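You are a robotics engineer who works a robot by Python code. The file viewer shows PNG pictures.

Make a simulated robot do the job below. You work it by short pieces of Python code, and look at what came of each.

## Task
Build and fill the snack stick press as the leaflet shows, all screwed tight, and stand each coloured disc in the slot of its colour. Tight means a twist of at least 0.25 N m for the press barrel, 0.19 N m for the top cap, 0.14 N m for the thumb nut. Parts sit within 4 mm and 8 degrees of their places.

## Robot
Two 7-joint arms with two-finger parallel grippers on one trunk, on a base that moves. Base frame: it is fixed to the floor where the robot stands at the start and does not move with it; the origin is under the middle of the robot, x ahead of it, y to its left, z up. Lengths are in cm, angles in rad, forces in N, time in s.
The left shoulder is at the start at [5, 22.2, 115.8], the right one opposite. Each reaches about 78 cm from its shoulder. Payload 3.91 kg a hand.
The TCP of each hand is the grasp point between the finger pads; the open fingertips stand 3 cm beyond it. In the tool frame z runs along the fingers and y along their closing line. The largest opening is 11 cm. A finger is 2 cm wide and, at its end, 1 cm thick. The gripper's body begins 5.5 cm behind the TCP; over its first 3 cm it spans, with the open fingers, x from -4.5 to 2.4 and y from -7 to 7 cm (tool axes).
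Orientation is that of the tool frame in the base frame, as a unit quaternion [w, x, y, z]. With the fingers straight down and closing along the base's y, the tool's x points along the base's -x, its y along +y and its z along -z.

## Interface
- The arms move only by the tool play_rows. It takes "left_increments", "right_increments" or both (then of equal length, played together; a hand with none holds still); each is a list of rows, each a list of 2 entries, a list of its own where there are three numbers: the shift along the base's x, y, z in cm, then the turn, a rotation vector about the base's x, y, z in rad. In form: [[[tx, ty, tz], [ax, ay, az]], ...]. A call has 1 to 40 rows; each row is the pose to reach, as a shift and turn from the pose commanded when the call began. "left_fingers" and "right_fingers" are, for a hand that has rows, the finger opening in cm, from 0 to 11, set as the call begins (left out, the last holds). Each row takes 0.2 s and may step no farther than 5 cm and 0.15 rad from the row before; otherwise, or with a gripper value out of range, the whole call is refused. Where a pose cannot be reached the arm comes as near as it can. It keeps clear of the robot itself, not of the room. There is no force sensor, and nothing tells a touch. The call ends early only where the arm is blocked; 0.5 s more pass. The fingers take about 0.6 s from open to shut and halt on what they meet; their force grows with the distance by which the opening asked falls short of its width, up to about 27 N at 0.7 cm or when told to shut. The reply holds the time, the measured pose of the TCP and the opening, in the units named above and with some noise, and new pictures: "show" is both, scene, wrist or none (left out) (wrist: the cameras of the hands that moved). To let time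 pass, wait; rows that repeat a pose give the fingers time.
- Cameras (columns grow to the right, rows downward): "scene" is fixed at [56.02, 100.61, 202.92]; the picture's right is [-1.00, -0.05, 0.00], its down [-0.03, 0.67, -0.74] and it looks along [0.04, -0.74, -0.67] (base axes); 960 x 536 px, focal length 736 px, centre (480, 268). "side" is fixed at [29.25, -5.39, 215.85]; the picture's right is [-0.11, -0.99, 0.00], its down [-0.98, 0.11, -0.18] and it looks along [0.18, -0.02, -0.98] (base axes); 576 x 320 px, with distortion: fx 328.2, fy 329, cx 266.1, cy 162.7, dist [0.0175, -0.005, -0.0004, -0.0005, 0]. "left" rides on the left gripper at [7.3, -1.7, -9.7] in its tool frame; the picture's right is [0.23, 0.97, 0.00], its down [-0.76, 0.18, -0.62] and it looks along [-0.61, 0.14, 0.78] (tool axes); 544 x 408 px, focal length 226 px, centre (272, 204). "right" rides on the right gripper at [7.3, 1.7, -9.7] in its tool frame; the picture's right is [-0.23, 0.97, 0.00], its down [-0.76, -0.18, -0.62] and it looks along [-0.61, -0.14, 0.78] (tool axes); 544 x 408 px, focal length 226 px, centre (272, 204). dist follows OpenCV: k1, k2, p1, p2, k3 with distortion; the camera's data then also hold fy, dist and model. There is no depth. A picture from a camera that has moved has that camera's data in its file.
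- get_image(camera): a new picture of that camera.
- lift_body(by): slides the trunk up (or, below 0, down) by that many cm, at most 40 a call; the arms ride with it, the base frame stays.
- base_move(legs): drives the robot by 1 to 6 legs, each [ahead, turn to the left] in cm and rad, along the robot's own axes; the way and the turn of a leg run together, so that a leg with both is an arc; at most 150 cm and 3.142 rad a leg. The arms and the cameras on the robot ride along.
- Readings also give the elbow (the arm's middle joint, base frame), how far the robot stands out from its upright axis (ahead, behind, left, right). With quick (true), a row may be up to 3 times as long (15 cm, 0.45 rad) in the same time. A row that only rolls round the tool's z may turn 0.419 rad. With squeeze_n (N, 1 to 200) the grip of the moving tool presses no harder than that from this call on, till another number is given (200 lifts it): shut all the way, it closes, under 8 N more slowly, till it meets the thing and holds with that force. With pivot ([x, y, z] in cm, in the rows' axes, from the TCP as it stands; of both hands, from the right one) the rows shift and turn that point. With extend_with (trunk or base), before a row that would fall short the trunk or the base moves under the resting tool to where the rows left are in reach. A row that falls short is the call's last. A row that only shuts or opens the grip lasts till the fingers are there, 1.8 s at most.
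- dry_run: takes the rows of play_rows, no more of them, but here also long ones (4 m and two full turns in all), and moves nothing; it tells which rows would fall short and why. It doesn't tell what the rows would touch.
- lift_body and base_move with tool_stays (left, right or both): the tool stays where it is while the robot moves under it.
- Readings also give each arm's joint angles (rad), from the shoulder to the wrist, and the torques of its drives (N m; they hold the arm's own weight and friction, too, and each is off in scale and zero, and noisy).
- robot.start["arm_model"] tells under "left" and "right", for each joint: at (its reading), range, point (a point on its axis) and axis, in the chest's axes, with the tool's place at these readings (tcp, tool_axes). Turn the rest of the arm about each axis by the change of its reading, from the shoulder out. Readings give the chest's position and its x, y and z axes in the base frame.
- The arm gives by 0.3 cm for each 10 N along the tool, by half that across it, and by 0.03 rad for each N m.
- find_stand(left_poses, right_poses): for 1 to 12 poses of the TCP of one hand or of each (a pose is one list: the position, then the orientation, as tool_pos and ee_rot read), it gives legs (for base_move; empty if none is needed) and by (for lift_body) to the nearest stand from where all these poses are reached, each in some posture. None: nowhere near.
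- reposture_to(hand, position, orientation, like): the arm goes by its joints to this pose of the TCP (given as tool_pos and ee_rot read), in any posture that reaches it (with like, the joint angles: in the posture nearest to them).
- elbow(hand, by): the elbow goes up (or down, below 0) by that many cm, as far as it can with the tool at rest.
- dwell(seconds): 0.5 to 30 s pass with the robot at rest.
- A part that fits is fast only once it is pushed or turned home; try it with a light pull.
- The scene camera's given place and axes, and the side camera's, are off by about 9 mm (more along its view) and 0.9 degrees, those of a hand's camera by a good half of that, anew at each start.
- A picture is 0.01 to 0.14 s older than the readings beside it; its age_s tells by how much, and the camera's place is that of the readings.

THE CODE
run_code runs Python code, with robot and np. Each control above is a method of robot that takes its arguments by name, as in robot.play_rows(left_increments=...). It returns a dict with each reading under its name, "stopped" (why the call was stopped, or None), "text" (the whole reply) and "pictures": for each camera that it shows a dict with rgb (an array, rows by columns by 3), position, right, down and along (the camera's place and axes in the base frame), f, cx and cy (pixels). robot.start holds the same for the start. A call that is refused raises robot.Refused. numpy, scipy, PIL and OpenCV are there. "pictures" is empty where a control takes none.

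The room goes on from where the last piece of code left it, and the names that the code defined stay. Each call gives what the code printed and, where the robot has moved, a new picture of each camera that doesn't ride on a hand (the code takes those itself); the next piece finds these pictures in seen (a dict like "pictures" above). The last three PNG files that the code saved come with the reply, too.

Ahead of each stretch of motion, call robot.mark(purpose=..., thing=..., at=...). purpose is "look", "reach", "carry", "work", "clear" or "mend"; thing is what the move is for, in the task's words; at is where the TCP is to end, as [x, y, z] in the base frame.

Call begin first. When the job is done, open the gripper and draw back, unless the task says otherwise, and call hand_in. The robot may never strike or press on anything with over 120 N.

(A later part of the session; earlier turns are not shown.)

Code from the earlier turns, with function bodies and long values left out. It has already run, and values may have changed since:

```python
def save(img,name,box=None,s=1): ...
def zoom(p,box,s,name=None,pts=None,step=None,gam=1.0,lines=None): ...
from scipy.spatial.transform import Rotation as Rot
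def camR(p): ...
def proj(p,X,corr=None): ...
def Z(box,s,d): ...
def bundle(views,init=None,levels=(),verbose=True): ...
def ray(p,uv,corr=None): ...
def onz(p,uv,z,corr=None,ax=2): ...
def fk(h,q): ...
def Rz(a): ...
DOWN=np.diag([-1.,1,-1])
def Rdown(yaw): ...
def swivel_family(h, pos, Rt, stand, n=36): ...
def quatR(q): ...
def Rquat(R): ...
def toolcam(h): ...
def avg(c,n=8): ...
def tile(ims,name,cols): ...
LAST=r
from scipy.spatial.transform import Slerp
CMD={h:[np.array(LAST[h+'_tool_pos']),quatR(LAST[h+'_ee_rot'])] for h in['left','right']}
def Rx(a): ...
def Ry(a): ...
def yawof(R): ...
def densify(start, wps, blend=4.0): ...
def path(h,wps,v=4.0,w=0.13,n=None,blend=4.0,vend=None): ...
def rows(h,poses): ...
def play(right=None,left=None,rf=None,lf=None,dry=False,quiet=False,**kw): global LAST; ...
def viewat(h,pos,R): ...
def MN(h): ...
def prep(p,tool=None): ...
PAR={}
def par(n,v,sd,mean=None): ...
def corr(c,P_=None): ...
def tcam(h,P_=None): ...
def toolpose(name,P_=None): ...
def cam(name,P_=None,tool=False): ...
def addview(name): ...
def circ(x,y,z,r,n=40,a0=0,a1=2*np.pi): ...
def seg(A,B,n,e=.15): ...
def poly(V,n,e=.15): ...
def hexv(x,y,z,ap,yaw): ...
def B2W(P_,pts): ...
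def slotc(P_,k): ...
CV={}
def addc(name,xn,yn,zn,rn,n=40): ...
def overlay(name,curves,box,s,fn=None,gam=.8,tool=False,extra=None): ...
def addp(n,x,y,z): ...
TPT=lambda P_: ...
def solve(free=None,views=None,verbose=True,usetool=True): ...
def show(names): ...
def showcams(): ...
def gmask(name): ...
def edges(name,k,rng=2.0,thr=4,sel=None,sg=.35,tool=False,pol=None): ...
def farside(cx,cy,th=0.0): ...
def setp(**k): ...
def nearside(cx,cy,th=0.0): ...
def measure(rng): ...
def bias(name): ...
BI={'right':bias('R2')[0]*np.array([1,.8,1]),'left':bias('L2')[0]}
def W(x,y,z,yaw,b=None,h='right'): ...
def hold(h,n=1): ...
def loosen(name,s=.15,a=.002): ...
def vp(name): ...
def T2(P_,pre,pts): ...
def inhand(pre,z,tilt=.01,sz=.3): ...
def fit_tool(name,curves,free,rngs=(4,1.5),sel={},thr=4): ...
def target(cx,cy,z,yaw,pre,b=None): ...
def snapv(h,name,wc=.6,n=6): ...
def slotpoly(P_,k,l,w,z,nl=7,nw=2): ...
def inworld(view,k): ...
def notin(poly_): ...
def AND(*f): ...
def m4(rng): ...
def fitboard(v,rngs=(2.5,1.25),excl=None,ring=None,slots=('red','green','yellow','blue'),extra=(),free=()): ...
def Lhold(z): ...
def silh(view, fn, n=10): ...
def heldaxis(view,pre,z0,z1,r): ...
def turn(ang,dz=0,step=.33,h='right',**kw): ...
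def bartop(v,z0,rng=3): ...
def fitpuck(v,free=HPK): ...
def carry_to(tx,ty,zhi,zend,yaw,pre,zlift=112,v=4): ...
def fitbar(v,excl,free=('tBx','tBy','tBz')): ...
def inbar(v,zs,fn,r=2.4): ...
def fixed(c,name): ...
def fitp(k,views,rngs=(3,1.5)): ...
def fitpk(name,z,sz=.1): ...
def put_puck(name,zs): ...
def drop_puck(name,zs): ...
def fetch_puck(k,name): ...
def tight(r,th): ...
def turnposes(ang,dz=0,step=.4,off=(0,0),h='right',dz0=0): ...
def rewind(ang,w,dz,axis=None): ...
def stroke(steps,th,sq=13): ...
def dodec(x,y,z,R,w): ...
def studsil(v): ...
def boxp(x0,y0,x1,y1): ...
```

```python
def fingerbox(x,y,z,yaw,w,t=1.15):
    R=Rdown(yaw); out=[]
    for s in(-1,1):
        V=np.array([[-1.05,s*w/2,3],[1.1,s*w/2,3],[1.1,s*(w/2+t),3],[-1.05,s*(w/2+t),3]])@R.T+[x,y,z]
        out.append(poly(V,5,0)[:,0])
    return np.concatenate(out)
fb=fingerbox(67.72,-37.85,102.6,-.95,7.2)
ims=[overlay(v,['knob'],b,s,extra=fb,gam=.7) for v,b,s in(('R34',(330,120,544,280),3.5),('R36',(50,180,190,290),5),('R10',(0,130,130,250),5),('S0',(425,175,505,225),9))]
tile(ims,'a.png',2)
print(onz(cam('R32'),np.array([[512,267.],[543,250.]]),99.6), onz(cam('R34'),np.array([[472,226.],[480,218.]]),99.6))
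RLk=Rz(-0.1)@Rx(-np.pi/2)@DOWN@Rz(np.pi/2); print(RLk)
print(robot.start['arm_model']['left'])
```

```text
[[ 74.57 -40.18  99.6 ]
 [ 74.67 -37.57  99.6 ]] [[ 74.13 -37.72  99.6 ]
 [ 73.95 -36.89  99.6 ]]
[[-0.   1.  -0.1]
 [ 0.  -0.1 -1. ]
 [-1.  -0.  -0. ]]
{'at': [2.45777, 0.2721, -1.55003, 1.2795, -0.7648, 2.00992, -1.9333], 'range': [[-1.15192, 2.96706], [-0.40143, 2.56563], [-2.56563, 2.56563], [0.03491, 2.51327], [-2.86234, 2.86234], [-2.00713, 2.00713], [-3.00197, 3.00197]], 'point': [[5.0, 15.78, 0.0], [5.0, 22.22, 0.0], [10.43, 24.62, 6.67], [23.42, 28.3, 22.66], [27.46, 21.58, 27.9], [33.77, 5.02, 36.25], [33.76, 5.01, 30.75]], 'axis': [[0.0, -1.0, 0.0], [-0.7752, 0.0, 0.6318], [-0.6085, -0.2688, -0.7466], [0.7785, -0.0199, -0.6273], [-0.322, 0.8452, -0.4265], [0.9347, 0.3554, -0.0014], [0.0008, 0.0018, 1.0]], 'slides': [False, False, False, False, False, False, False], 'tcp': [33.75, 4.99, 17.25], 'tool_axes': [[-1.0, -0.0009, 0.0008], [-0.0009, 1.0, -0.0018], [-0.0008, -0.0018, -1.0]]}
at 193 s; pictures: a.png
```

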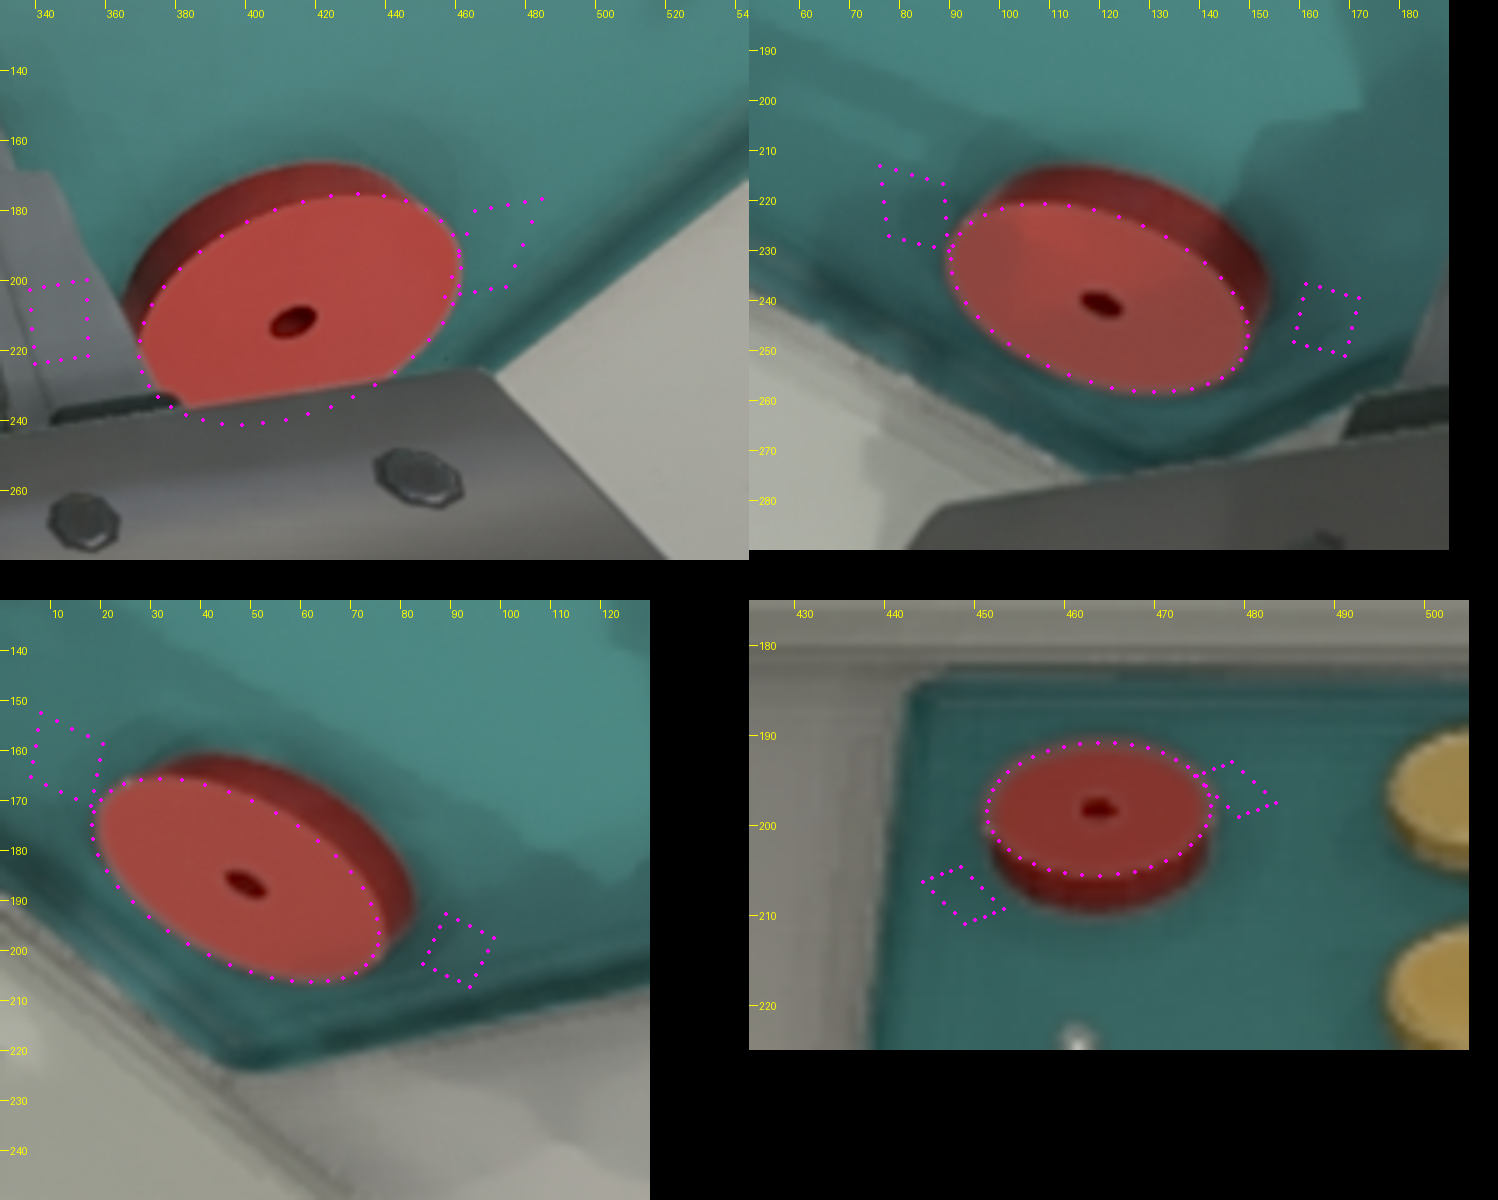

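```python
AX=np.array([45.87,24.47])
zl=RLk[:,2]
def LK(d,z=114.15): return (np.r_[AX,z]-d*zl-BI['left'],RLk)
pl0,Rl0=CMD['left']
Rm=Slerp([0,1],Rot.from_matrix([Rl0,RLk]))([.0,.45]).as_matrix()
lp=path('left',[(pl0+[0,1.0,3.5],Rm[0],3),(np.array([43.8,35.2,111.5]),Rm[1],5),LK(8.5)],v=3,w=.11)
rp=path('right',[W(45.8,24.47,122.5,.36,4),W(58,-8,119,-.45,12),W(67.72,-37.85,108.5,-.95,4),W(67.72,-37.85,102.75,-.95)],v=4)
print(len(lp),len(rp))
print(play(right=rp,left=lp,dry=True))
st=(12.56,13.82,.1235,122.1)
for h,p in(('left',LK(8.5)),('left',LK(2.0)),('right',rp[-1])):
    for s in swivel_family(h,p[0],p[1],st): print(h,s[0],np.round(s[1],2),np.round(s[2]),round(s[3],2),s[4],round(s[5],2))
for p,R in lp:
    tips=np.array([[x,y,3] for x in(-1,1) for y in(-4.7,-3.5,0,3.5,4.7)])@R.T+p
    print(np.round(p,1),'min r %.1f'%np.linalg.norm(tips[:,:2]-AX,axis=1).min(),'min z %.1f'%tips[:,2].min(),'cam',np.round(p+R@[7.3,-1.7,-9.7],1))
for p,R in rp[:8]: print(np.round(p,1))
```

```text
19 23
left hand would fall short: row 10, 11, 12, 13, 14, 15, 16, 17, 18, 19, 20, 21, 22, 23 (row 10: joint 6, 7 at its end (1 is at the shoulder); short by 0.3 cm and 0.052 rad; another posture of the arm reaches the last pose; with extend_with the robot looks for a place from which the rows are in reach)
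left -30 [ 0.51  0.94 -0.45  1.87 -0.58  1.28  1.86] [ 22.  61. 107.] 0.64 4 0.0
left -15 [ 0.74  1.11 -0.81  1.87 -0.36  1.18  1.66] [ 22.  64. 112.] 0.64 4 0.0
left 0 [ 1.2   1.2  -1.4   1.87 -0.12  1.13  1.43] [ 23.  65. 118.] 0.64 4 0.0
left 15 [ 1.75  1.17 -2.07  1.87  0.14  1.13  1.2 ] [ 25.  65. 124.] 0.5 3 0.01
left 30 [ 2.09  1.03 -2.53  1.87  0.38  1.19  0.97] [ 27.  63. 129.] 0.03 3 0.0
left 45 [ 2.25  0.84 -2.82  1.87  0.59  1.29  0.77] [ 29.  60. 133.] -0.25 3 0.0
left 60 [ 2.31  0.64 -3.02  1.87  0.78  1.42  0.61] [ 32.  56. 137.] -0.46 3 0.0
left 75 [2.32 0.43 3.1  1.87 0.94 1.59 0.47] [ 34.  52. 139.] -0.53 3 0.01
left 90 [2.29 0.23 2.94 1.87 1.08 1.77 0.35] [ 37.  46. 140.] -0.38 3 0.01
left -30 [ 0.59  0.88 -0.61  1.99 -0.66  1.07  1.91] [ 24.  60. 106.] 0.53 4 0.0
left -15 [ 0.86  1.03 -0.98  1.99 -0.4   0.96  1.69] [ 25.  63. 112.] 0.53 4 0.0
left 0 [ 1.28  1.1  -1.5   1.99 -0.1   0.91  1.42] [ 26.  64. 118.] 0.53 4 0.0
left 15 [ 1.73  1.06 -2.05  1.99  0.21  0.92  1.14] [ 28.  63. 124.] 0.51 3 0.0
left 30 [ 2.04  0.92 -2.45  1.99  0.5   1.    0.88] [ 30.  61. 129.] 0.11 3 0.0
left 45 [ 2.2   0.73 -2.73  1.99  0.74  1.12  0.67] [ 32.  58. 134.] -0.16 3 0.0
left 60 [ 2.29  0.53 -2.92  1.99  0.93  1.29  0.51] [ 34.  54. 138.] -0.36 3 0.0
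left 75 [ 2.32  0.31 -3.09  1.99  1.09  1.48  0.39] [ 36.  48. 140.] -0.52 3 0.01
left 90 [2.32 0.1  3.05 1.99 1.23 1.68 0.3 ] [ 37.  42. 141.] -0.48 3 0.01
right -30 [ 1.24  0.98 -0.8   0.72 -2.07  1.75 -2.44] [ 40. -29. 118.] 0.26 6 0.0
right -15 [ 1.38  1.03 -1.16  0.72 -1.82  1.66 -2.4 ] [ 40. -30. 120.] 0.35 6 0.01
right 0 [ 1.56  1.05 -1.56  0.72 -1.57  1.57 -2.39] [ 40. -30. 122.] 0.44 6 0.01
right 15 [ 1.73  1.03 -1.96  0.72 -1.33  1.47 -2.4 ] [ 40. -30. 124.] 0.53 6 0.01
right 30 [ 1.88  0.98 -2.32  0.72 -1.08  1.39 -2.44] [ 40. -29. 126.] 0.24 3 0.01
right 45 [ 1.97  0.91 -2.65  0.72 -0.82  1.31 -2.49] [ 41. -28. 128.] -0.08 3 0.01
right 60 [ 2.02  0.82 -2.93  0.72 -0.56  1.25 -2.57] [ 42. -27. 129.] -0.36 3 0.01
right 75 [ 2.03  0.73  3.1   0.72 -0.28  1.21 -2.66] [ 43. -25. 130.] -0.54 3 0.0
right 90 [ 2.01  0.64  2.87  0.72 -0.    1.2  -2.76] [ 44. -23. 130.] -0.3 3 0.01
[ 41.3  32.5 104.2] min r 4.9 min z 98.7 cam [ 34.7  39.7 111.6]
[ 41.4  33.1 106.3] min r 5.2 min z 100.7 cam [ 34.8  40.4 113.6]
[ 41.7  33.5 107.6] min r 5.4 min z 101.9 cam [ 34.9  41.2 114.2]
[ 42.   33.8 108.1] min r 5.7 min z 102.5 cam [ 34.8  41.9 113.8]
[ 42.3  34.  108.7] min r 6.1 min z 103.1 cam [ 34.9  42.6 113.4]
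[ 42.6  34.3 109.4] min r 6.4 min z 103.8 cam [ 35.1  43.3 113. ]
[ 43.   34.5 110. ] min r 6.7 min z 104.5 cam [ 35.5  43.9 112.5]
[ 43.3  34.6 110.5] min r 7.0 min z 105.3 cam [ 36.   44.4 112. ]
[ 43.7  34.7 111.1] min r 7.1 min z 106.1 cam [ 36.6  44.7 111.4]
[ 44.1  34.6 111.5] min r 7.1 min z 106.8 cam [ 37.3  44.9 110.8]
[ 44.4  34.5 111.9] min r 7.0 min z 107.5 cam [ 38.1  44.9 110.1]
[ 44.7  34.4 112.2] min r 6.8 min z 108.3 cam [ 39.   44.9 109.5]
[ 45.1  34.2 112.6] min r 6.6 min z 109.0 cam [ 40.   44.7 108.8]
[ 45.4  33.9 112.9] min r 6.3 min z 109.8 cam [ 41.1  44.4 108.3]
[ 45.7  33.6 113.2] min r 6.1 min z 110.6 cam [ 42.3  44.1 107.7]
[ 46.1  33.4 113.5] min r 5.8 min z 111.4 cam [ 43.5  43.6 107.3]
[ 46.4  33.1 113.8] min r 5.6 min z 112.2 cam [ 44.8  43.2 107. ]
[ 46.7  32.9 114. ] min r 5.5 min z 112.8 cam [ 45.7  42.8 106.8]
[ 46.8  32.8 114. ] min r 5.4 min z 113.1 cam [ 46.   42.6 106.8]
[ 45.7  24.5 114.6]
[ 45.7  24.5 117.3]
[ 46.   23.9 121. ]
[ 47.2  20.7 122.1]
[ 48.5  17.1 121.7]
[ 49.9  13.5 121.3]
[ 51.2  10.  120.9]
[ 52.5   6.4 120.6]
at 193 s; pictures: scene, side
```

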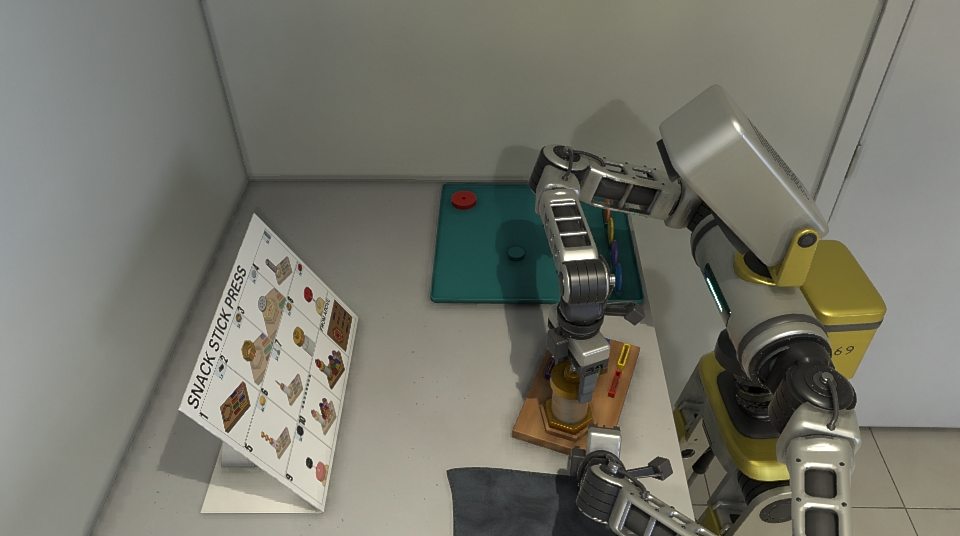

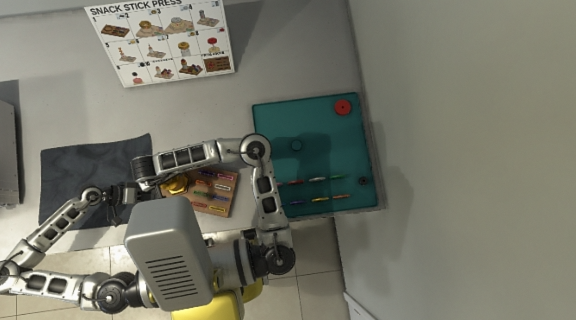

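```python
RLk=Rz(-0.1)@Rx(np.radians(-97))@DOWN@Rz(-np.pi/2); zl=RLk[:,2]; print(RLk)
def LK(d,z=114.2): return (np.r_[AX,z]-d*zl-BI['left'],RLk)
Rm=Slerp([0,1],Rot.from_matrix([Rl0,RLk]))([.0,.45]).as_matrix()
lp=path('left',[(pl0+[0,1.0,3.5],Rm[0],3),(np.array([43.8,34.6,110.8]),Rm[1],5),LK(8.5)],v=3,w=.11)
rp=path('right',[W(45.8,24.47,122.5,.38,3),W(58,-8,119,-.35,12),W(67.72,-37.85,108.5,-.8,4),W(67.72,-37.85,102.75,-.8)],v=4)
print(len(lp),len(rp))
print(play(right=rp,left=lp,dry=True))
for h,p in(('left',LK(8.5)),('left',LK(2.0))):
    for s in swivel_family(h,p[0],p[1],st)[:5]: print(h,s[0],np.round(s[1],2),np.round(s[2]),round(s[3],2),s[4],round(s[5],2))
for p,R in lp[::2]:
    tips=np.array([[x,y,3] for x in(-1,1) for y in(-1.1,1.1)])@R.T+p
    print(np.round(p,1),'min r %.1f'%np.linalg.norm(tips[:,:2]-AX,axis=1).min(),'min z %.1f'%tips[:,2].min(),'cam',np.round(p+R@[7.3,-1.7,-9.7],1),'wrist',np.round(p-19*R[:,2],1))
for p,R in rp[:5]: print(np.round(p,2))
print(onz(cam('R34'),np.array([[462,214.],[500,184.]]),99.55),fingerbox(67.72,-37.85,102.6,-.8,7.5).max(0))
```

```text
[[ 0.01 -1.   -0.1 ]
 [ 0.12  0.1  -0.99]
 [ 0.99 -0.    0.12]]
19 23
every row is in reach
left -30 [ 0.44  0.91 -0.46  1.84 -0.5   1.27 -1.38] [ 22.  60. 106.] 0.68 4 0.0
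left -15 [ 0.66  1.07 -0.81  1.84 -0.27  1.2  -1.59] [ 22.  63. 111.] 0.68 4 0.0
left 0 [ 1.08  1.17 -1.35  1.84 -0.03  1.16 -1.82] [ 23.  64. 116.] 0.68 4 0.0
left 15 [ 1.6   1.15 -1.99  1.84  0.21  1.18 -2.04] [ 25.  64. 122.] 0.58 3 0.0
left 30 [ 1.95  1.02 -2.46  1.84  0.44  1.25 -2.26] [ 28.  63. 127.] 0.1 3 0.0
left -30 [ 0.54  0.86 -0.62  1.96 -0.55  1.06 -1.36] [ 24.  60. 105.] 0.55 4 0.0
left -15 [ 0.8   1.01 -0.99  1.96 -0.28  0.97 -1.59] [ 25.  62. 111.] 0.55 4 0.0
left 0 [ 1.2   1.08 -1.49  1.96  0.02  0.94 -1.86] [ 26.  63. 117.] 0.55 4 0.0
left 15 [ 1.64  1.04 -2.02  1.96  0.31  0.98 -2.13] [ 28.  63. 122.] 0.54 3 0.0
left 30 [ 1.94  0.91 -2.43  1.96  0.58  1.07 -2.36] [ 30.  61. 128.] 0.14 3 0.0
[ 41.3  32.5 104.3] min r 6.2 min z 101.6 cam [ 34.7  39.8 111.6] wrist [ 42.8  47.4 116. ]
[ 41.8  33.4 107.5] min r 6.8 min z 104.7 cam [ 35.6  40.8 115.1] wrist [ 43.8  48.6 118.7]
[ 42.3  33.8 108.5] min r 6.8 min z 105.8 cam [ 37.3  41.3 116.9] wrist [ 45.6  49.7 118.3]
[ 43.   34.1 109.5] min r 6.9 min z 107.0 cam [ 39.4  41.9 118.3] wrist [ 47.3  50.8 117.6]
[ 43.7  34.2 110.5] min r 6.7 min z 108.1 cam [ 41.5  42.3 119.4] wrist [ 48.5  51.5 116.6]
[ 44.4  34.1 111.2] min r 6.5 min z 109.1 cam [ 43.5  42.6 119.9] wrist [ 49.3  52.  115.3]
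[ 45.1  33.8 111.8] min r 6.1 min z 110.0 cam [ 45.4  42.8 120.1] wrist [ 49.6  52.1 113.9]
[ 45.7  33.4 112.3] min r 5.8 min z 111.0 cam [ 47.2  42.9 119.9] wrist [ 49.5  52.  112.5]
[ 46.4  33.  112.8] min r 5.5 min z 112.0 cam [ 48.8  43.  119.4] wrist [ 49.   51.7 111.3]
[ 46.8  32.8 113.1] min r 5.3 min z 112.4 cam [ 49.5  43.1 119.1] wrist [ 48.6  51.5 110.7]
[ 45.75  24.49 114.56]
[ 45.75  24.49 117.34]
[ 45.86  24.18 121.13]
[ 47.07  20.96 122.12]
[ 48.41  17.38 121.73]
[[ 72.41 -37.14  99.55]
 [ 72.48 -34.21  99.55]] [ 71.97 -33.65  99.6 ]
at 193 s; pictures: scene, side
```

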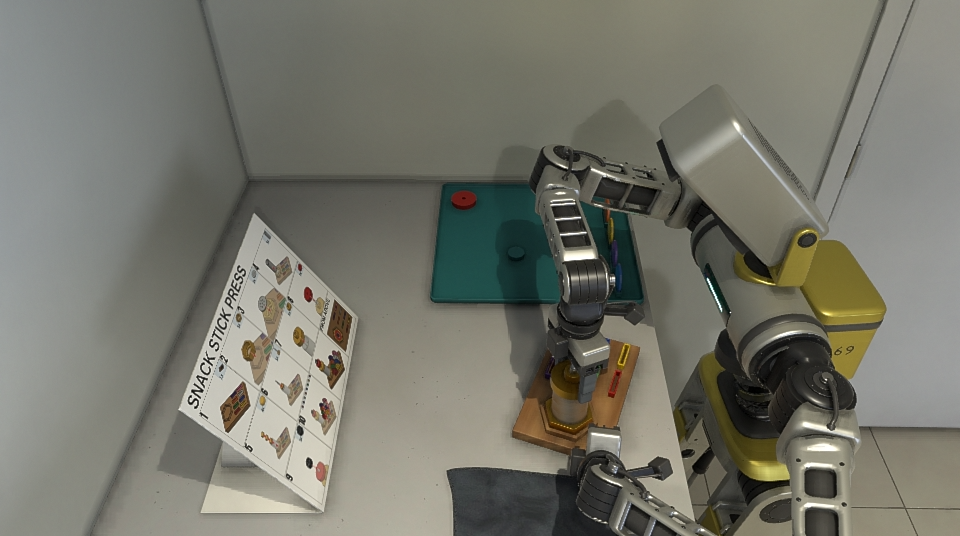

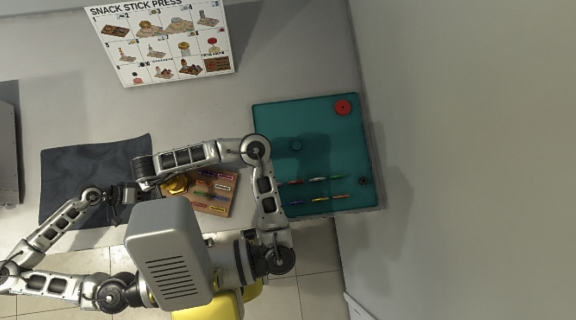

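```python
robot.mark(purpose="clear",thing="top cap",at=[45.8,24.5,122])
play(right=hold('right'),rf=7.5,squeeze_n=200,quiet=True)
print(LAST['right_gripper_width'])
rp=path('right',[W(45.8,24.47,122.5,.38,3),W(58,-8,119,-.35,12),W(67.72,-37.85,108.5,-.8,4),W(67.72,-37.85,102.78,-.8)],v=4)
robot.mark(purpose="reach",thing="red knob",at=[67.7,-37.85,102.8])
r=play(right=rp,left=lp)
snapv('right','R46'); snapv('left','L46')
overlay('R46',['knob','khole'],(130,60,410,280),4,'a.png')
overlay('L46',['stT','stS','capT','bossT'],(0,0,544,408),2,'b.png')
```

```text
7.54
r t198.7 n 23 cmd [ 67.66 -37.83 102.78] yaw -0.800 err [ 0.12  0.01 -0.16] mrad [-4. -0.  1.] w 7.54
   q [1.585, 1.047, -1.632, 0.73, -1.532, 1.545, -2.538] tau [11.52, 0.56, 3.98, 0.08, -0.13, -0.11, 0.0] elb [39.62, -30.21, 122.5] chestz 122.32
l t198.7 n 23 cmd [ 46.76  32.76 113.06] yaw 1.471 err [0.07 0.05 0.21] mrad [-4.  0.  2.] w 0.01
   q [1.587, 1.157, -1.976, 1.836, 0.209, 1.183, -2.04] tau [7.93, -0.38, 5.94, 1.6, 0.77, 0.47, -0.12] elb [25.18, 64.52, 121.6] chestz 122.32
at 199 s; pictures: scene, side, a.png, b.png
```

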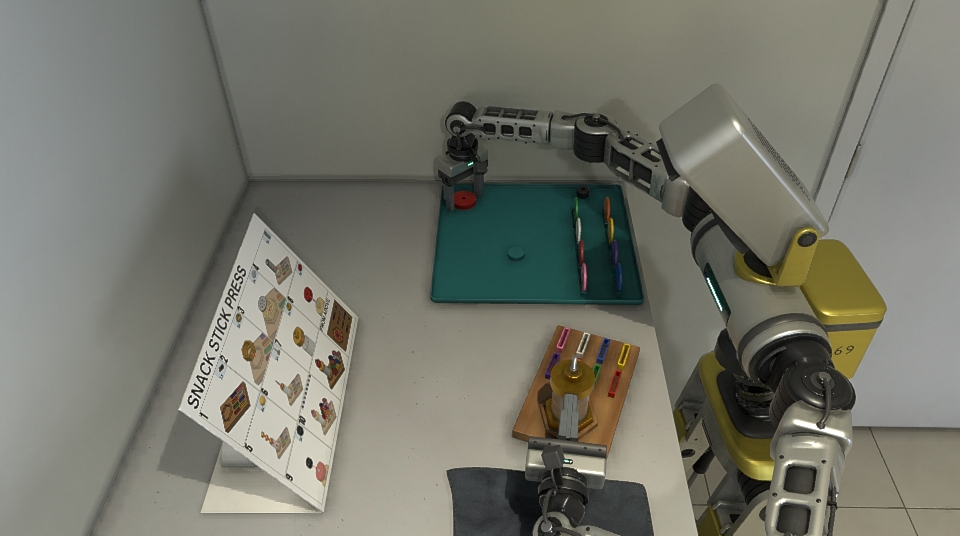

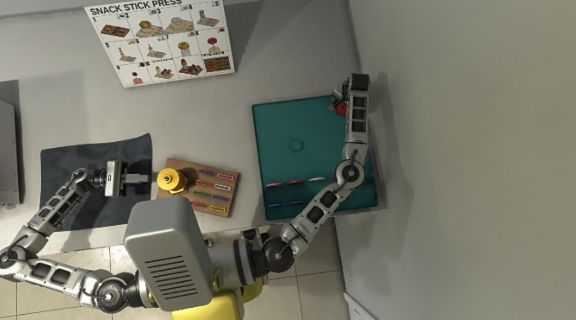

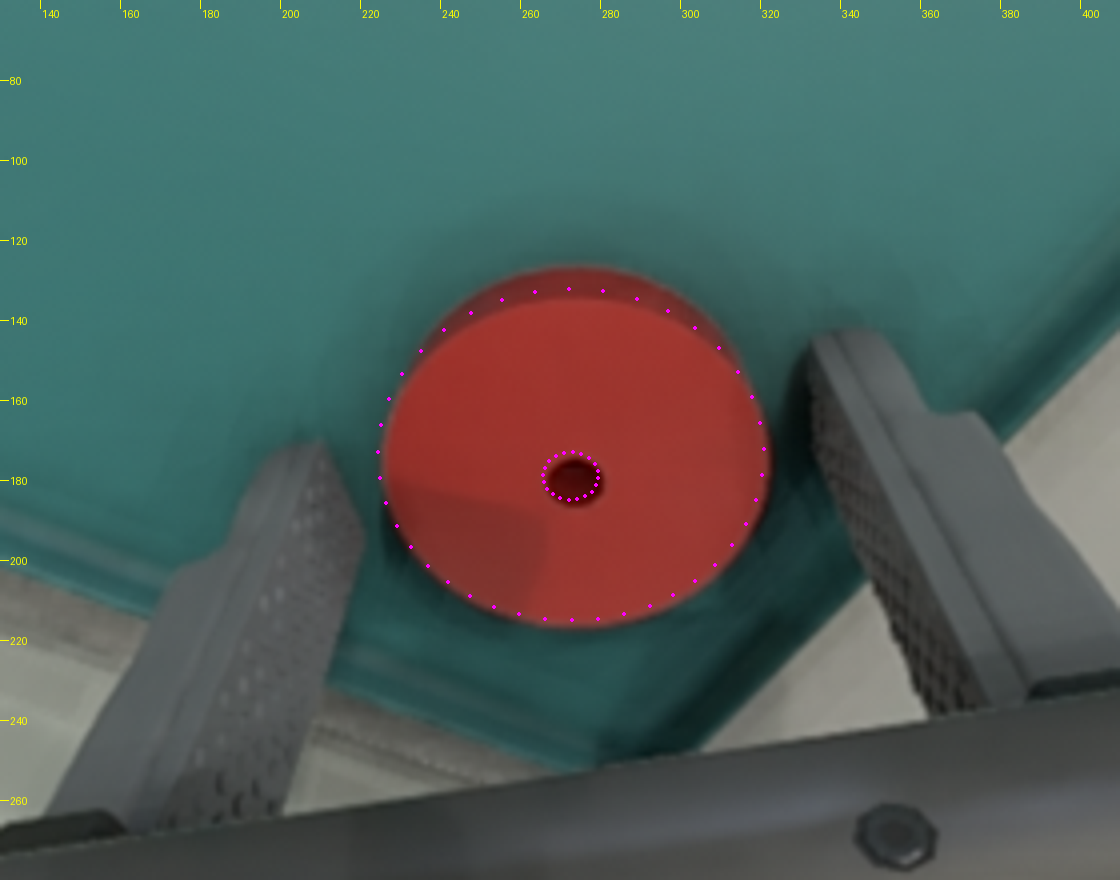

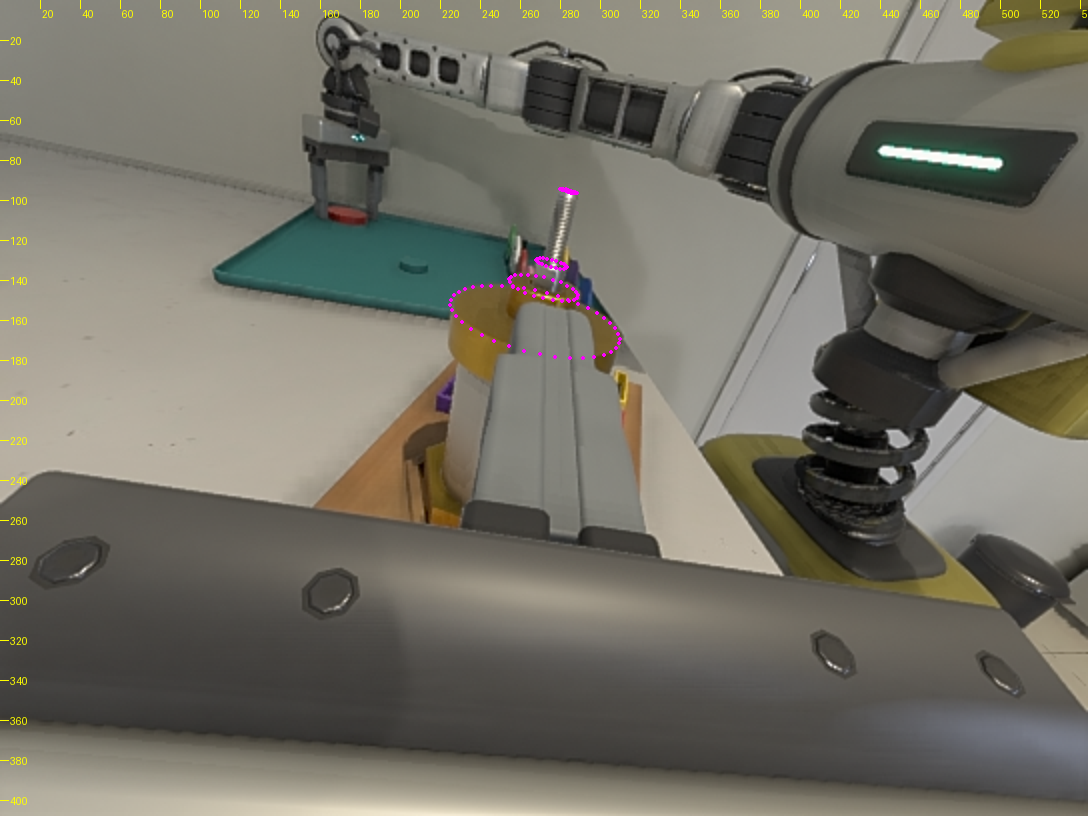

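```python
fixed('scene','S3'); fixed('side','D3')
inhand('hk',2.1,tilt=.004)
def tc(pre,z,r,n=40): return lambda P_: T2(P_,pre,circ(0,0,z(P_) if callable(z) else z,P_[r],n))
par('kth',1.12,.03)
CV['hk']=tc('hk',0,'knobr'); CV['hkh']=tc('hk',0,'khr',20); CV['hkb']=tc('hk',lambda P_:-P_['kth'],'knobr')
def tnear(th=.3): return lambda i,X_,c: (X_[:2]@c['position'][:2])/np.linalg.norm(X_[:2])/np.linalg.norm(c['position'][:2])>th
fit_tool('R46',['hk','hkh','hkb'],['hkx','hky','hkz','hka','hkb','kth','khr'],rngs=(3,1.5),sel={'hkb':tnear(.6)})
```

```text
n 78 rms 0.39
hkx=-0.104±0.010, hky=0.065±0.005, hkz=1.979±0.017, hka=-0.002±0.003, hkb=0.001±0.003, kth=1.118±0.020, khr=0.431±0.005
at 199 s; pictures: none, as the robot has not moved
```

```python
p0,R0=CMD['right']; d=R0@np.array([PAR['hkx'],PAR['hky'],0])
r=play(right=[(p0+d+[0,0,.02],R0)]*2,rf=5.2)
snapv('right','R47'); fit_tool('R47',['hk','hkh','hkb'],['hkx','hky','hkz','hka','hkb'],rngs=(3,1.5),sel={'hkb':tnear(.6)})
# the stud from the left camera
CV['stsilL46']=studsil('L46')
for rng in(2.5,1.25):
    edges('L46','capT',rng=rng,thr=6,sel=notin(boxp(245,120,300,200))); edges('L46','stsilL46',rng=min(rng,1.75),thr=5,sel=lambda i,X_,c: X_[2]>115.3)
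    edges('L46','stT',rng=1.5,thr=4,sel=farside('stx','sty',.5)); edges('L46','board',rng=rng,thr=8,sg=.6,sel=notin(boxp(215,100,312,300)))
    solve(free=['stx','sty','stz','stsh','cx2','cy2','cz2','bz2','str','stsr']+vp('R44')+vp('R45')+vp('L46'),views=['R44','R45','L46'],verbose=rng<2)
show(['stx','sty','stz','stsh','cx2','cy2','cz2','bz2','str','stsr']); print(bias('L46'))
overlay('L46',['stT','stS','capT','bossT','stsilL46'],(215,80,325,190),9,'a.png')
```

```text
r t199.5 n 2 cmd [ 67.78 -37.86 102.8 ] yaw -0.800 err [ 0.05 -0.03 -0.18] mrad [-4. -0.  1.] w 5.57
   q [1.583, 1.038, -1.63, 0.71, -1.532, 1.543, -2.548] tau [12.16, 0.55, 3.71, -0.23, -0.16, -0.12, 0.03] elb [39.89, -29.82, 122.45] chestz 122.32
n 64 rms 0.39
hkx=-0.069±0.010, hky=-0.005±0.005, hkz=1.982±0.019, hka=-0.002±0.003, hkb=-0.001±0.003
R44/capT:1.2 R44/bossT:0.4 R44/stS:0.6 R44/stsil44:0.6 R44/board:1.0 R44/so_pink:0.7 R44/si_pink:0.7 R44/so_white:0.7 R44/si_white:0.9 R44/so_green:0.3 R44/si_green:0.3 R44/so_orange:0.7 R44/si_orange:0.7 R44/so_purple:1.2 R44/si_purple:1.0 R45/capT:1.1 R45/bossT:0.7 R45/stS:0.8 R45/stsil45:0.7 R45/board:1.1 R45/so_pink:0.8 R45/si_pink:0.9 R45/so_white:0.6 R45/si_white:0.8 R45/so_green:0.3 R45/si_green:0.4 R45/so_orange:0.8 R45/si_orange:0.6 R45/so_purple:1.2 R45/si_purple:1.0 L46/capT:1.1 L46/stsilL46:1.5 L46/stT:0.9 L46/board:0.1
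stx=45.869±0.019, sty=24.487±0.010, stz=116.756±0.024, stsh=114.245±0.030, cx2=45.893±0.011, cy2=24.470±0.009, cz2=112.090±0.018, bz2=113.357±0.021, str=0.379±0.003, stsr=0.604±0.006
(array([0.08, 0.08, 0.07]), array([-0., -0.,  0.]))
at 199 s; pictures: scene, side, a.png
```

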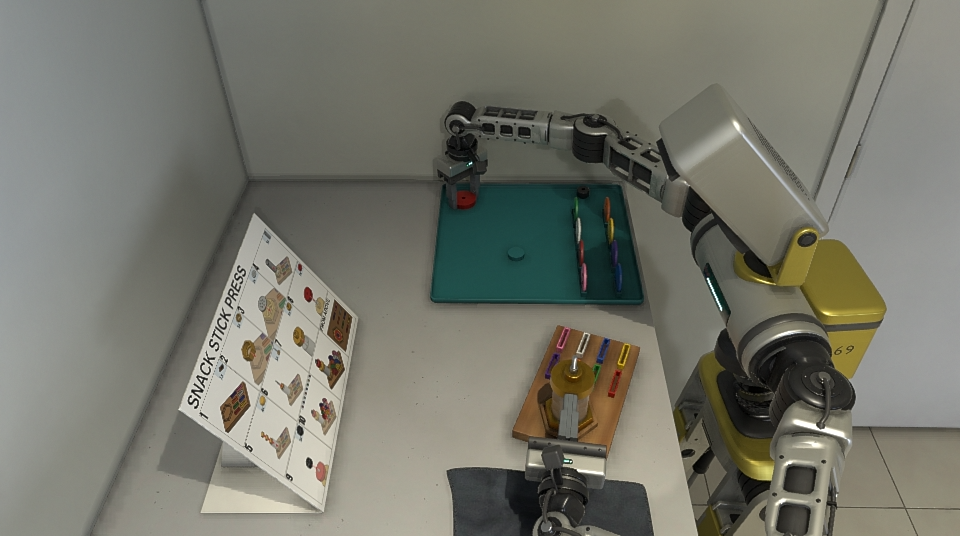

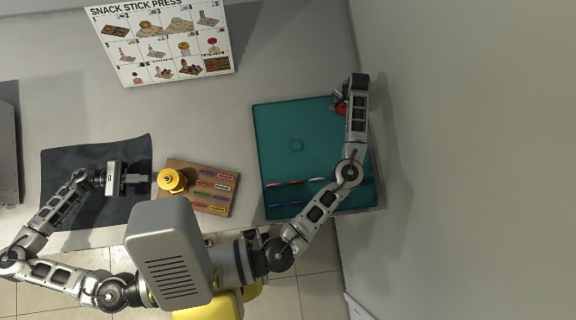

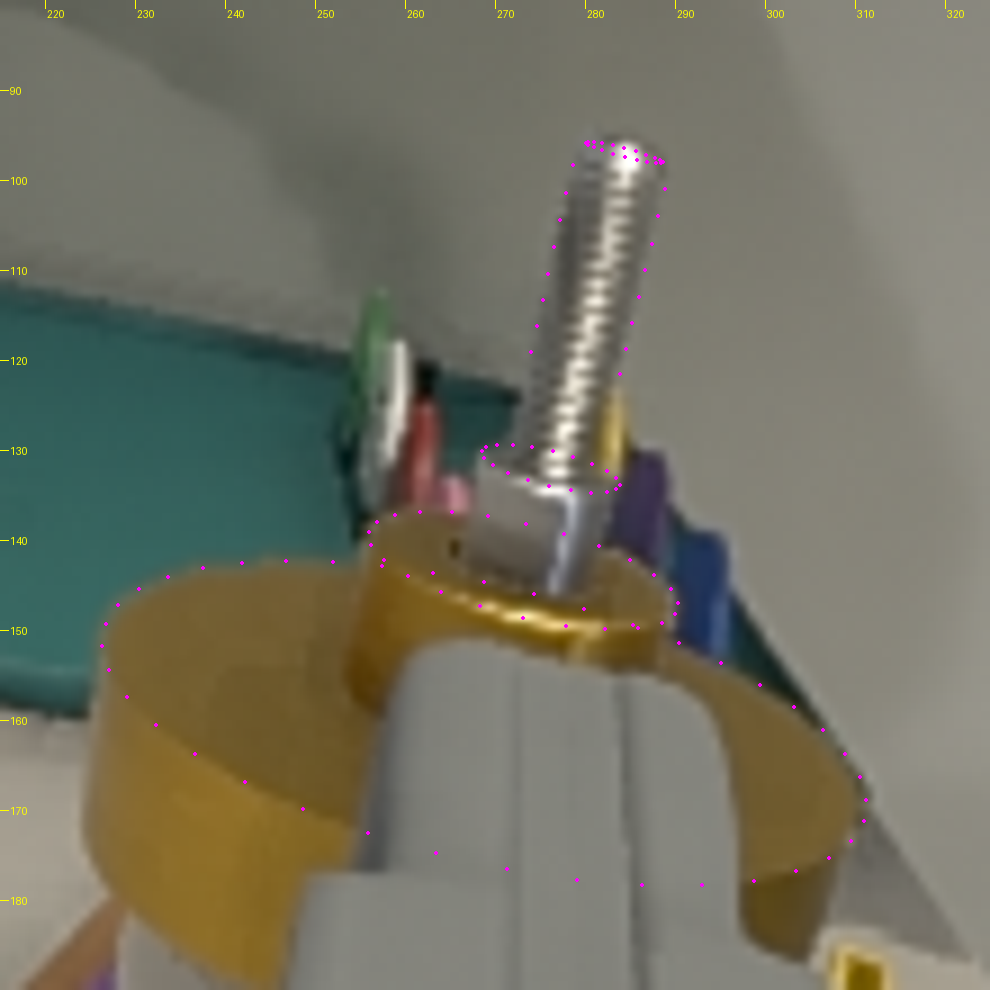

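```python
robot.mark(purpose="carry",thing="red knob",at=[45.87,24.49,117.4])
p0=CMD['right'][0]+BI['right']
rp=path('right',[W(p0[0]-.3,p0[1]+.3,110,-.8,5),W(56,-3,121.5,-.3,10),target(45.87,24.49,122.6,0,'hk',2),target(45.87,24.49,120.6,0,'hk')],v=4)
for p,R in rp[-7:]: print(np.round(p,2))
r=play(right=rp,left=hold('left'),lf=7.2)
snapv('right','R48'); snapv('left','L48')
fit_tool('R48',['hk','hkh','hkb'],['hkx','hky','hkz','hka','hkb'],rngs=(3,1.5),sel={'hkb':tnear(.6)})
CV['hk48']=inworld('R48','hk'); CV['hkb48']=inworld('R48','hkb'); CV['hkh48']=inworld('R48','hkh')
overlay('R48',['hk48','hkh48','board','capT'],(0,0,544,300),2.5,'a.png')
overlay('L48',['stT','stS','capT','bossT','hk48','hkb48'],(205,30,365,200),6,'b.png')
```

```text
[ 52.09   7.4  121.92]
[ 50.71  11.11 122.06]
[ 49.34  14.82 122.21]
[ 47.96  18.53 122.36]
[ 46.59  22.24 122.51]
[ 45.74  24.52 121.57]
[ 45.74  24.52 120.6 ]
r t204.1 n 21 cmd [ 45.74  24.52 120.6 ] yaw -0.000 err [ 0.14 -0.08  0.19] mrad [-4.  0. -4.] w 5.57
   q [2.054, 0.058, -1.508, 1.55, -1.089, 1.665, -1.484] tau [11.4, 2.32, 5.43, -2.32, -0.06, -0.02, 0.0] elb [46.42, -4.2, 136.05] chestz 122.23
l t204.1 n 21 cmd [ 46.76  32.76 113.06] yaw 1.471 err [0.09 0.01 0.2 ] mrad [-2. -0. -0.] w 7.19
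   q [1.59, 1.157, -1.974, 1.838, 0.209, 1.182, -2.037] tau [8.55, 0.21, 6.06, 1.94, 0.8, 0.44, -0.09] elb [25.44, 64.25, 121.44] chestz 122.23
n 61 rms 0.74
hkx=-0.101±0.011, hky=-0.012±0.006, hkz=2.087±0.021, hka=-0.001±0.003, hkb=0.004±0.003
at 204 s; pictures: scene, side, a.png, b.png
```

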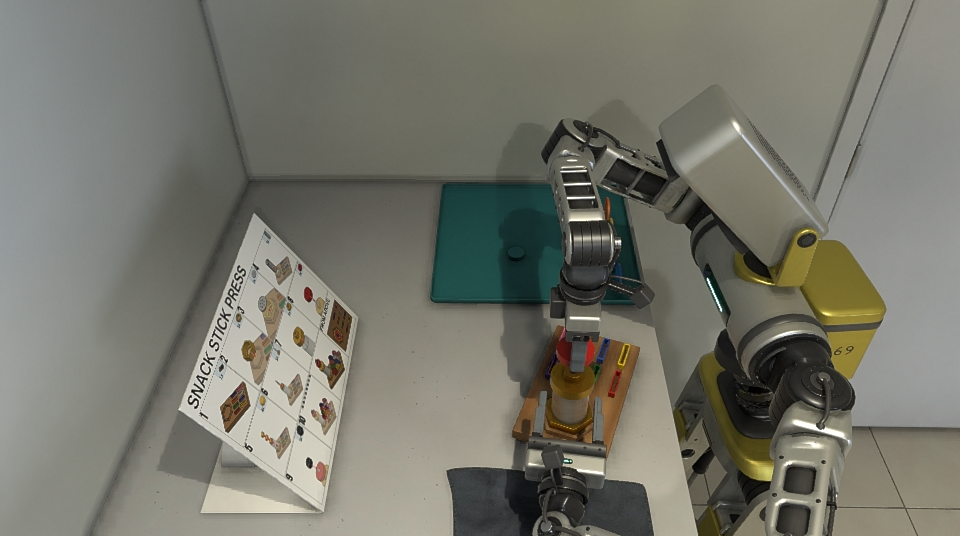

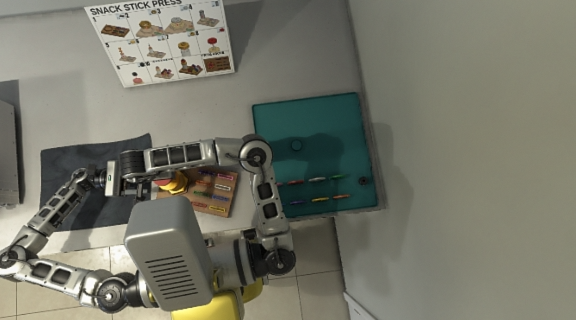

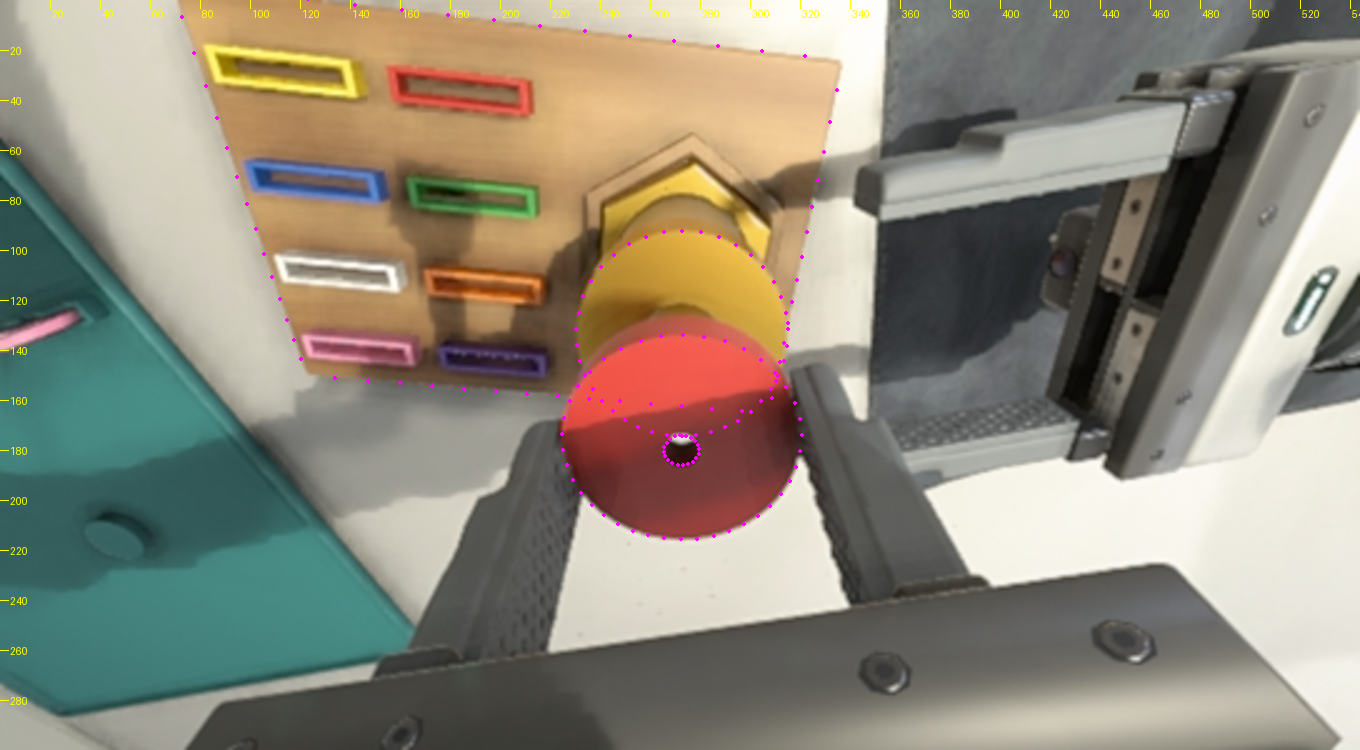

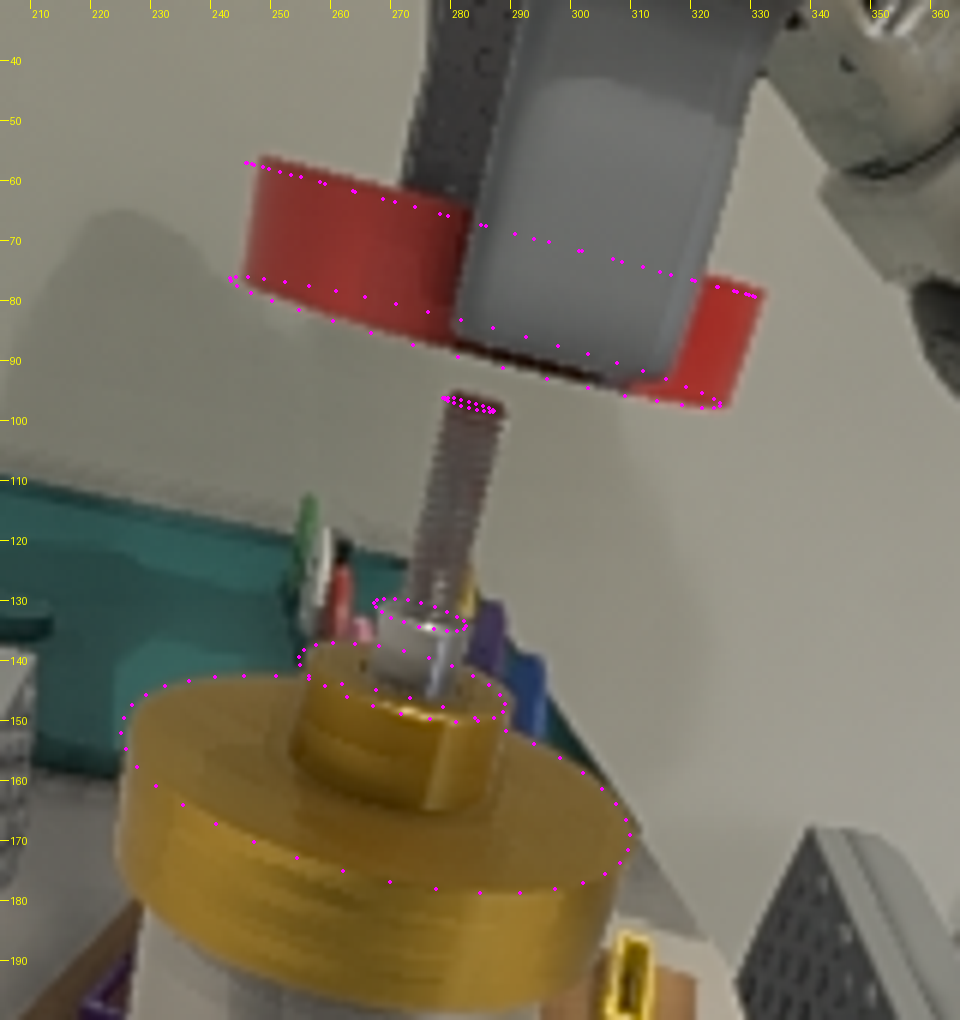

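```python
ALLS=('red','green','orange','purple','yellow','blue','white','pink')
CV['hksil48']=silh('L48',heldaxis('R48','hk',-.1,-1.0,'knobr'),6); CV['stsilL48']=studsil('L48')
loosen('R48',.1,.002); loosen('L48',.1,.002)
for rng in(2.5,1.25):
    v='R48'; ex=notin(boxp(220,50,330,300))
    for k in ALLS: edges(v,'so_'+k,rng=min(rng,1.5),thr=6); edges(v,'si_'+k,rng=1.25,thr=6)
    edges(v,'board',rng=rng,thr=8,sg=.6,sel=ex); edges(v,'capT',rng=rng,thr=6,sel=nearside('cx2','cy2',-.1))
    edges(v,'hk48',rng=rng,thr=6); edges(v,'hkh48',rng=1.25,thr=6,sel=farside('stx','sty',-.3)); edges(v,'hkb48',rng=1.25,thr=6,sel=nearside('stx','sty',.6))
    v='L48'; ex=notin([(290,20),(335,20),(318,100),(277,92)])
    edges(v,'capT',rng=rng,thr=5,sel=notin(boxp(252,120,292,165))); edges(v,'stsilL48',rng=min(rng,1.75),thr=5); edges(v,'stT',rng=1.5,thr=4,sel=farside('stx','sty',.5))
    edges(v,'hksil48',rng=rng,thr=6); edges(v,'hkb48',rng=rng,thr=6,sel=AND(ex,nearside('stx','sty',.2))); edges(v,'hk48',rng=rng,thr=6,sel=AND(notin(boxp(270,20,325,100)),nearside('stx','sty',.2)))
    solve(free=['stx','sty','stz','stsh','cx2','cy2','cz2','bz2','str','stsr','hkx','hky','hkz','hka','hkb']+vp('R44')+vp('R45')+vp('L46')+vp('R48')+vp('L48'),views=['R44','R45','L46','R48','L48'],verbose=False)
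solve(free=['hkx'],views=['R48','L48'])
show(['stx','sty','stz','stsh','cx2','cy2','hkx','hky','hkz','hka','hkb']); print(bias('R48'),bias('L48'))
A,B,_=heldaxis('R48','hk',0,-PAR['kth'],'knobr')(PAR); print('knob top',A,'bottom',B,'offset to stud',B-[PAR['stx'],PAR['sty'],PAR['stz']])
tile([overlay('R48',['hk48','hkh48','hkb48','capT'],(210,75,335,225),6),overlay('L48',['stT','stsilL48','capT','hk48','hkb48','hksil48'],(220,45,345,195),6)],'a.png',2)
```

```text
R48/so_red:0.6 R48/si_red:0.4 R48/so_green:0.5 R48/si_green:0.7 R48/so_orange:0.8 R48/si_orange:1.2 R48/so_purple:1.3 R48/si_purple:1.4 R48/so_yellow:0.6 R48/si_yellow:1.3 R48/so_blue:0.7 R48/si_blue:0.8 R48/so_white:0.9 R48/si_white:1.3 R48/so_pink:1.0 R48/si_pink:1.8 R48/board:0.8 R48/capT:0.6 R48/hk48:0.7 R48/hkh48:0.8 R48/hkb48:1.0 L48/capT:1.1 L48/stsilL48:1.0 L48/stT:0.4 L48/hksil48:1.3 L48/hkb48:1.6 L48/hk48:1.7
stx=45.870±0.014, sty=24.484±0.009, stz=116.802±0.018, stsh=114.250±0.025, cx2=45.888±0.010, cy2=24.465±0.008, hkx=-0.104±0.004, hky=-0.013±0.006, hkz=2.089±0.016, hka=0.000±0.003, hkb=0.005±0.002
(array([ 0.07, -0.04,  0.09]), array([-0., -0., -0.])) (array([0.11, 0.07, 0.11]), array([ 0., -0.,  0.]))
knob top [ 45.91  24.46 118.6 ] bottom [ 45.91  24.45 117.49] offset to stud [ 0.04 -0.03  0.68]
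at 204 s; pictures: a.png
```

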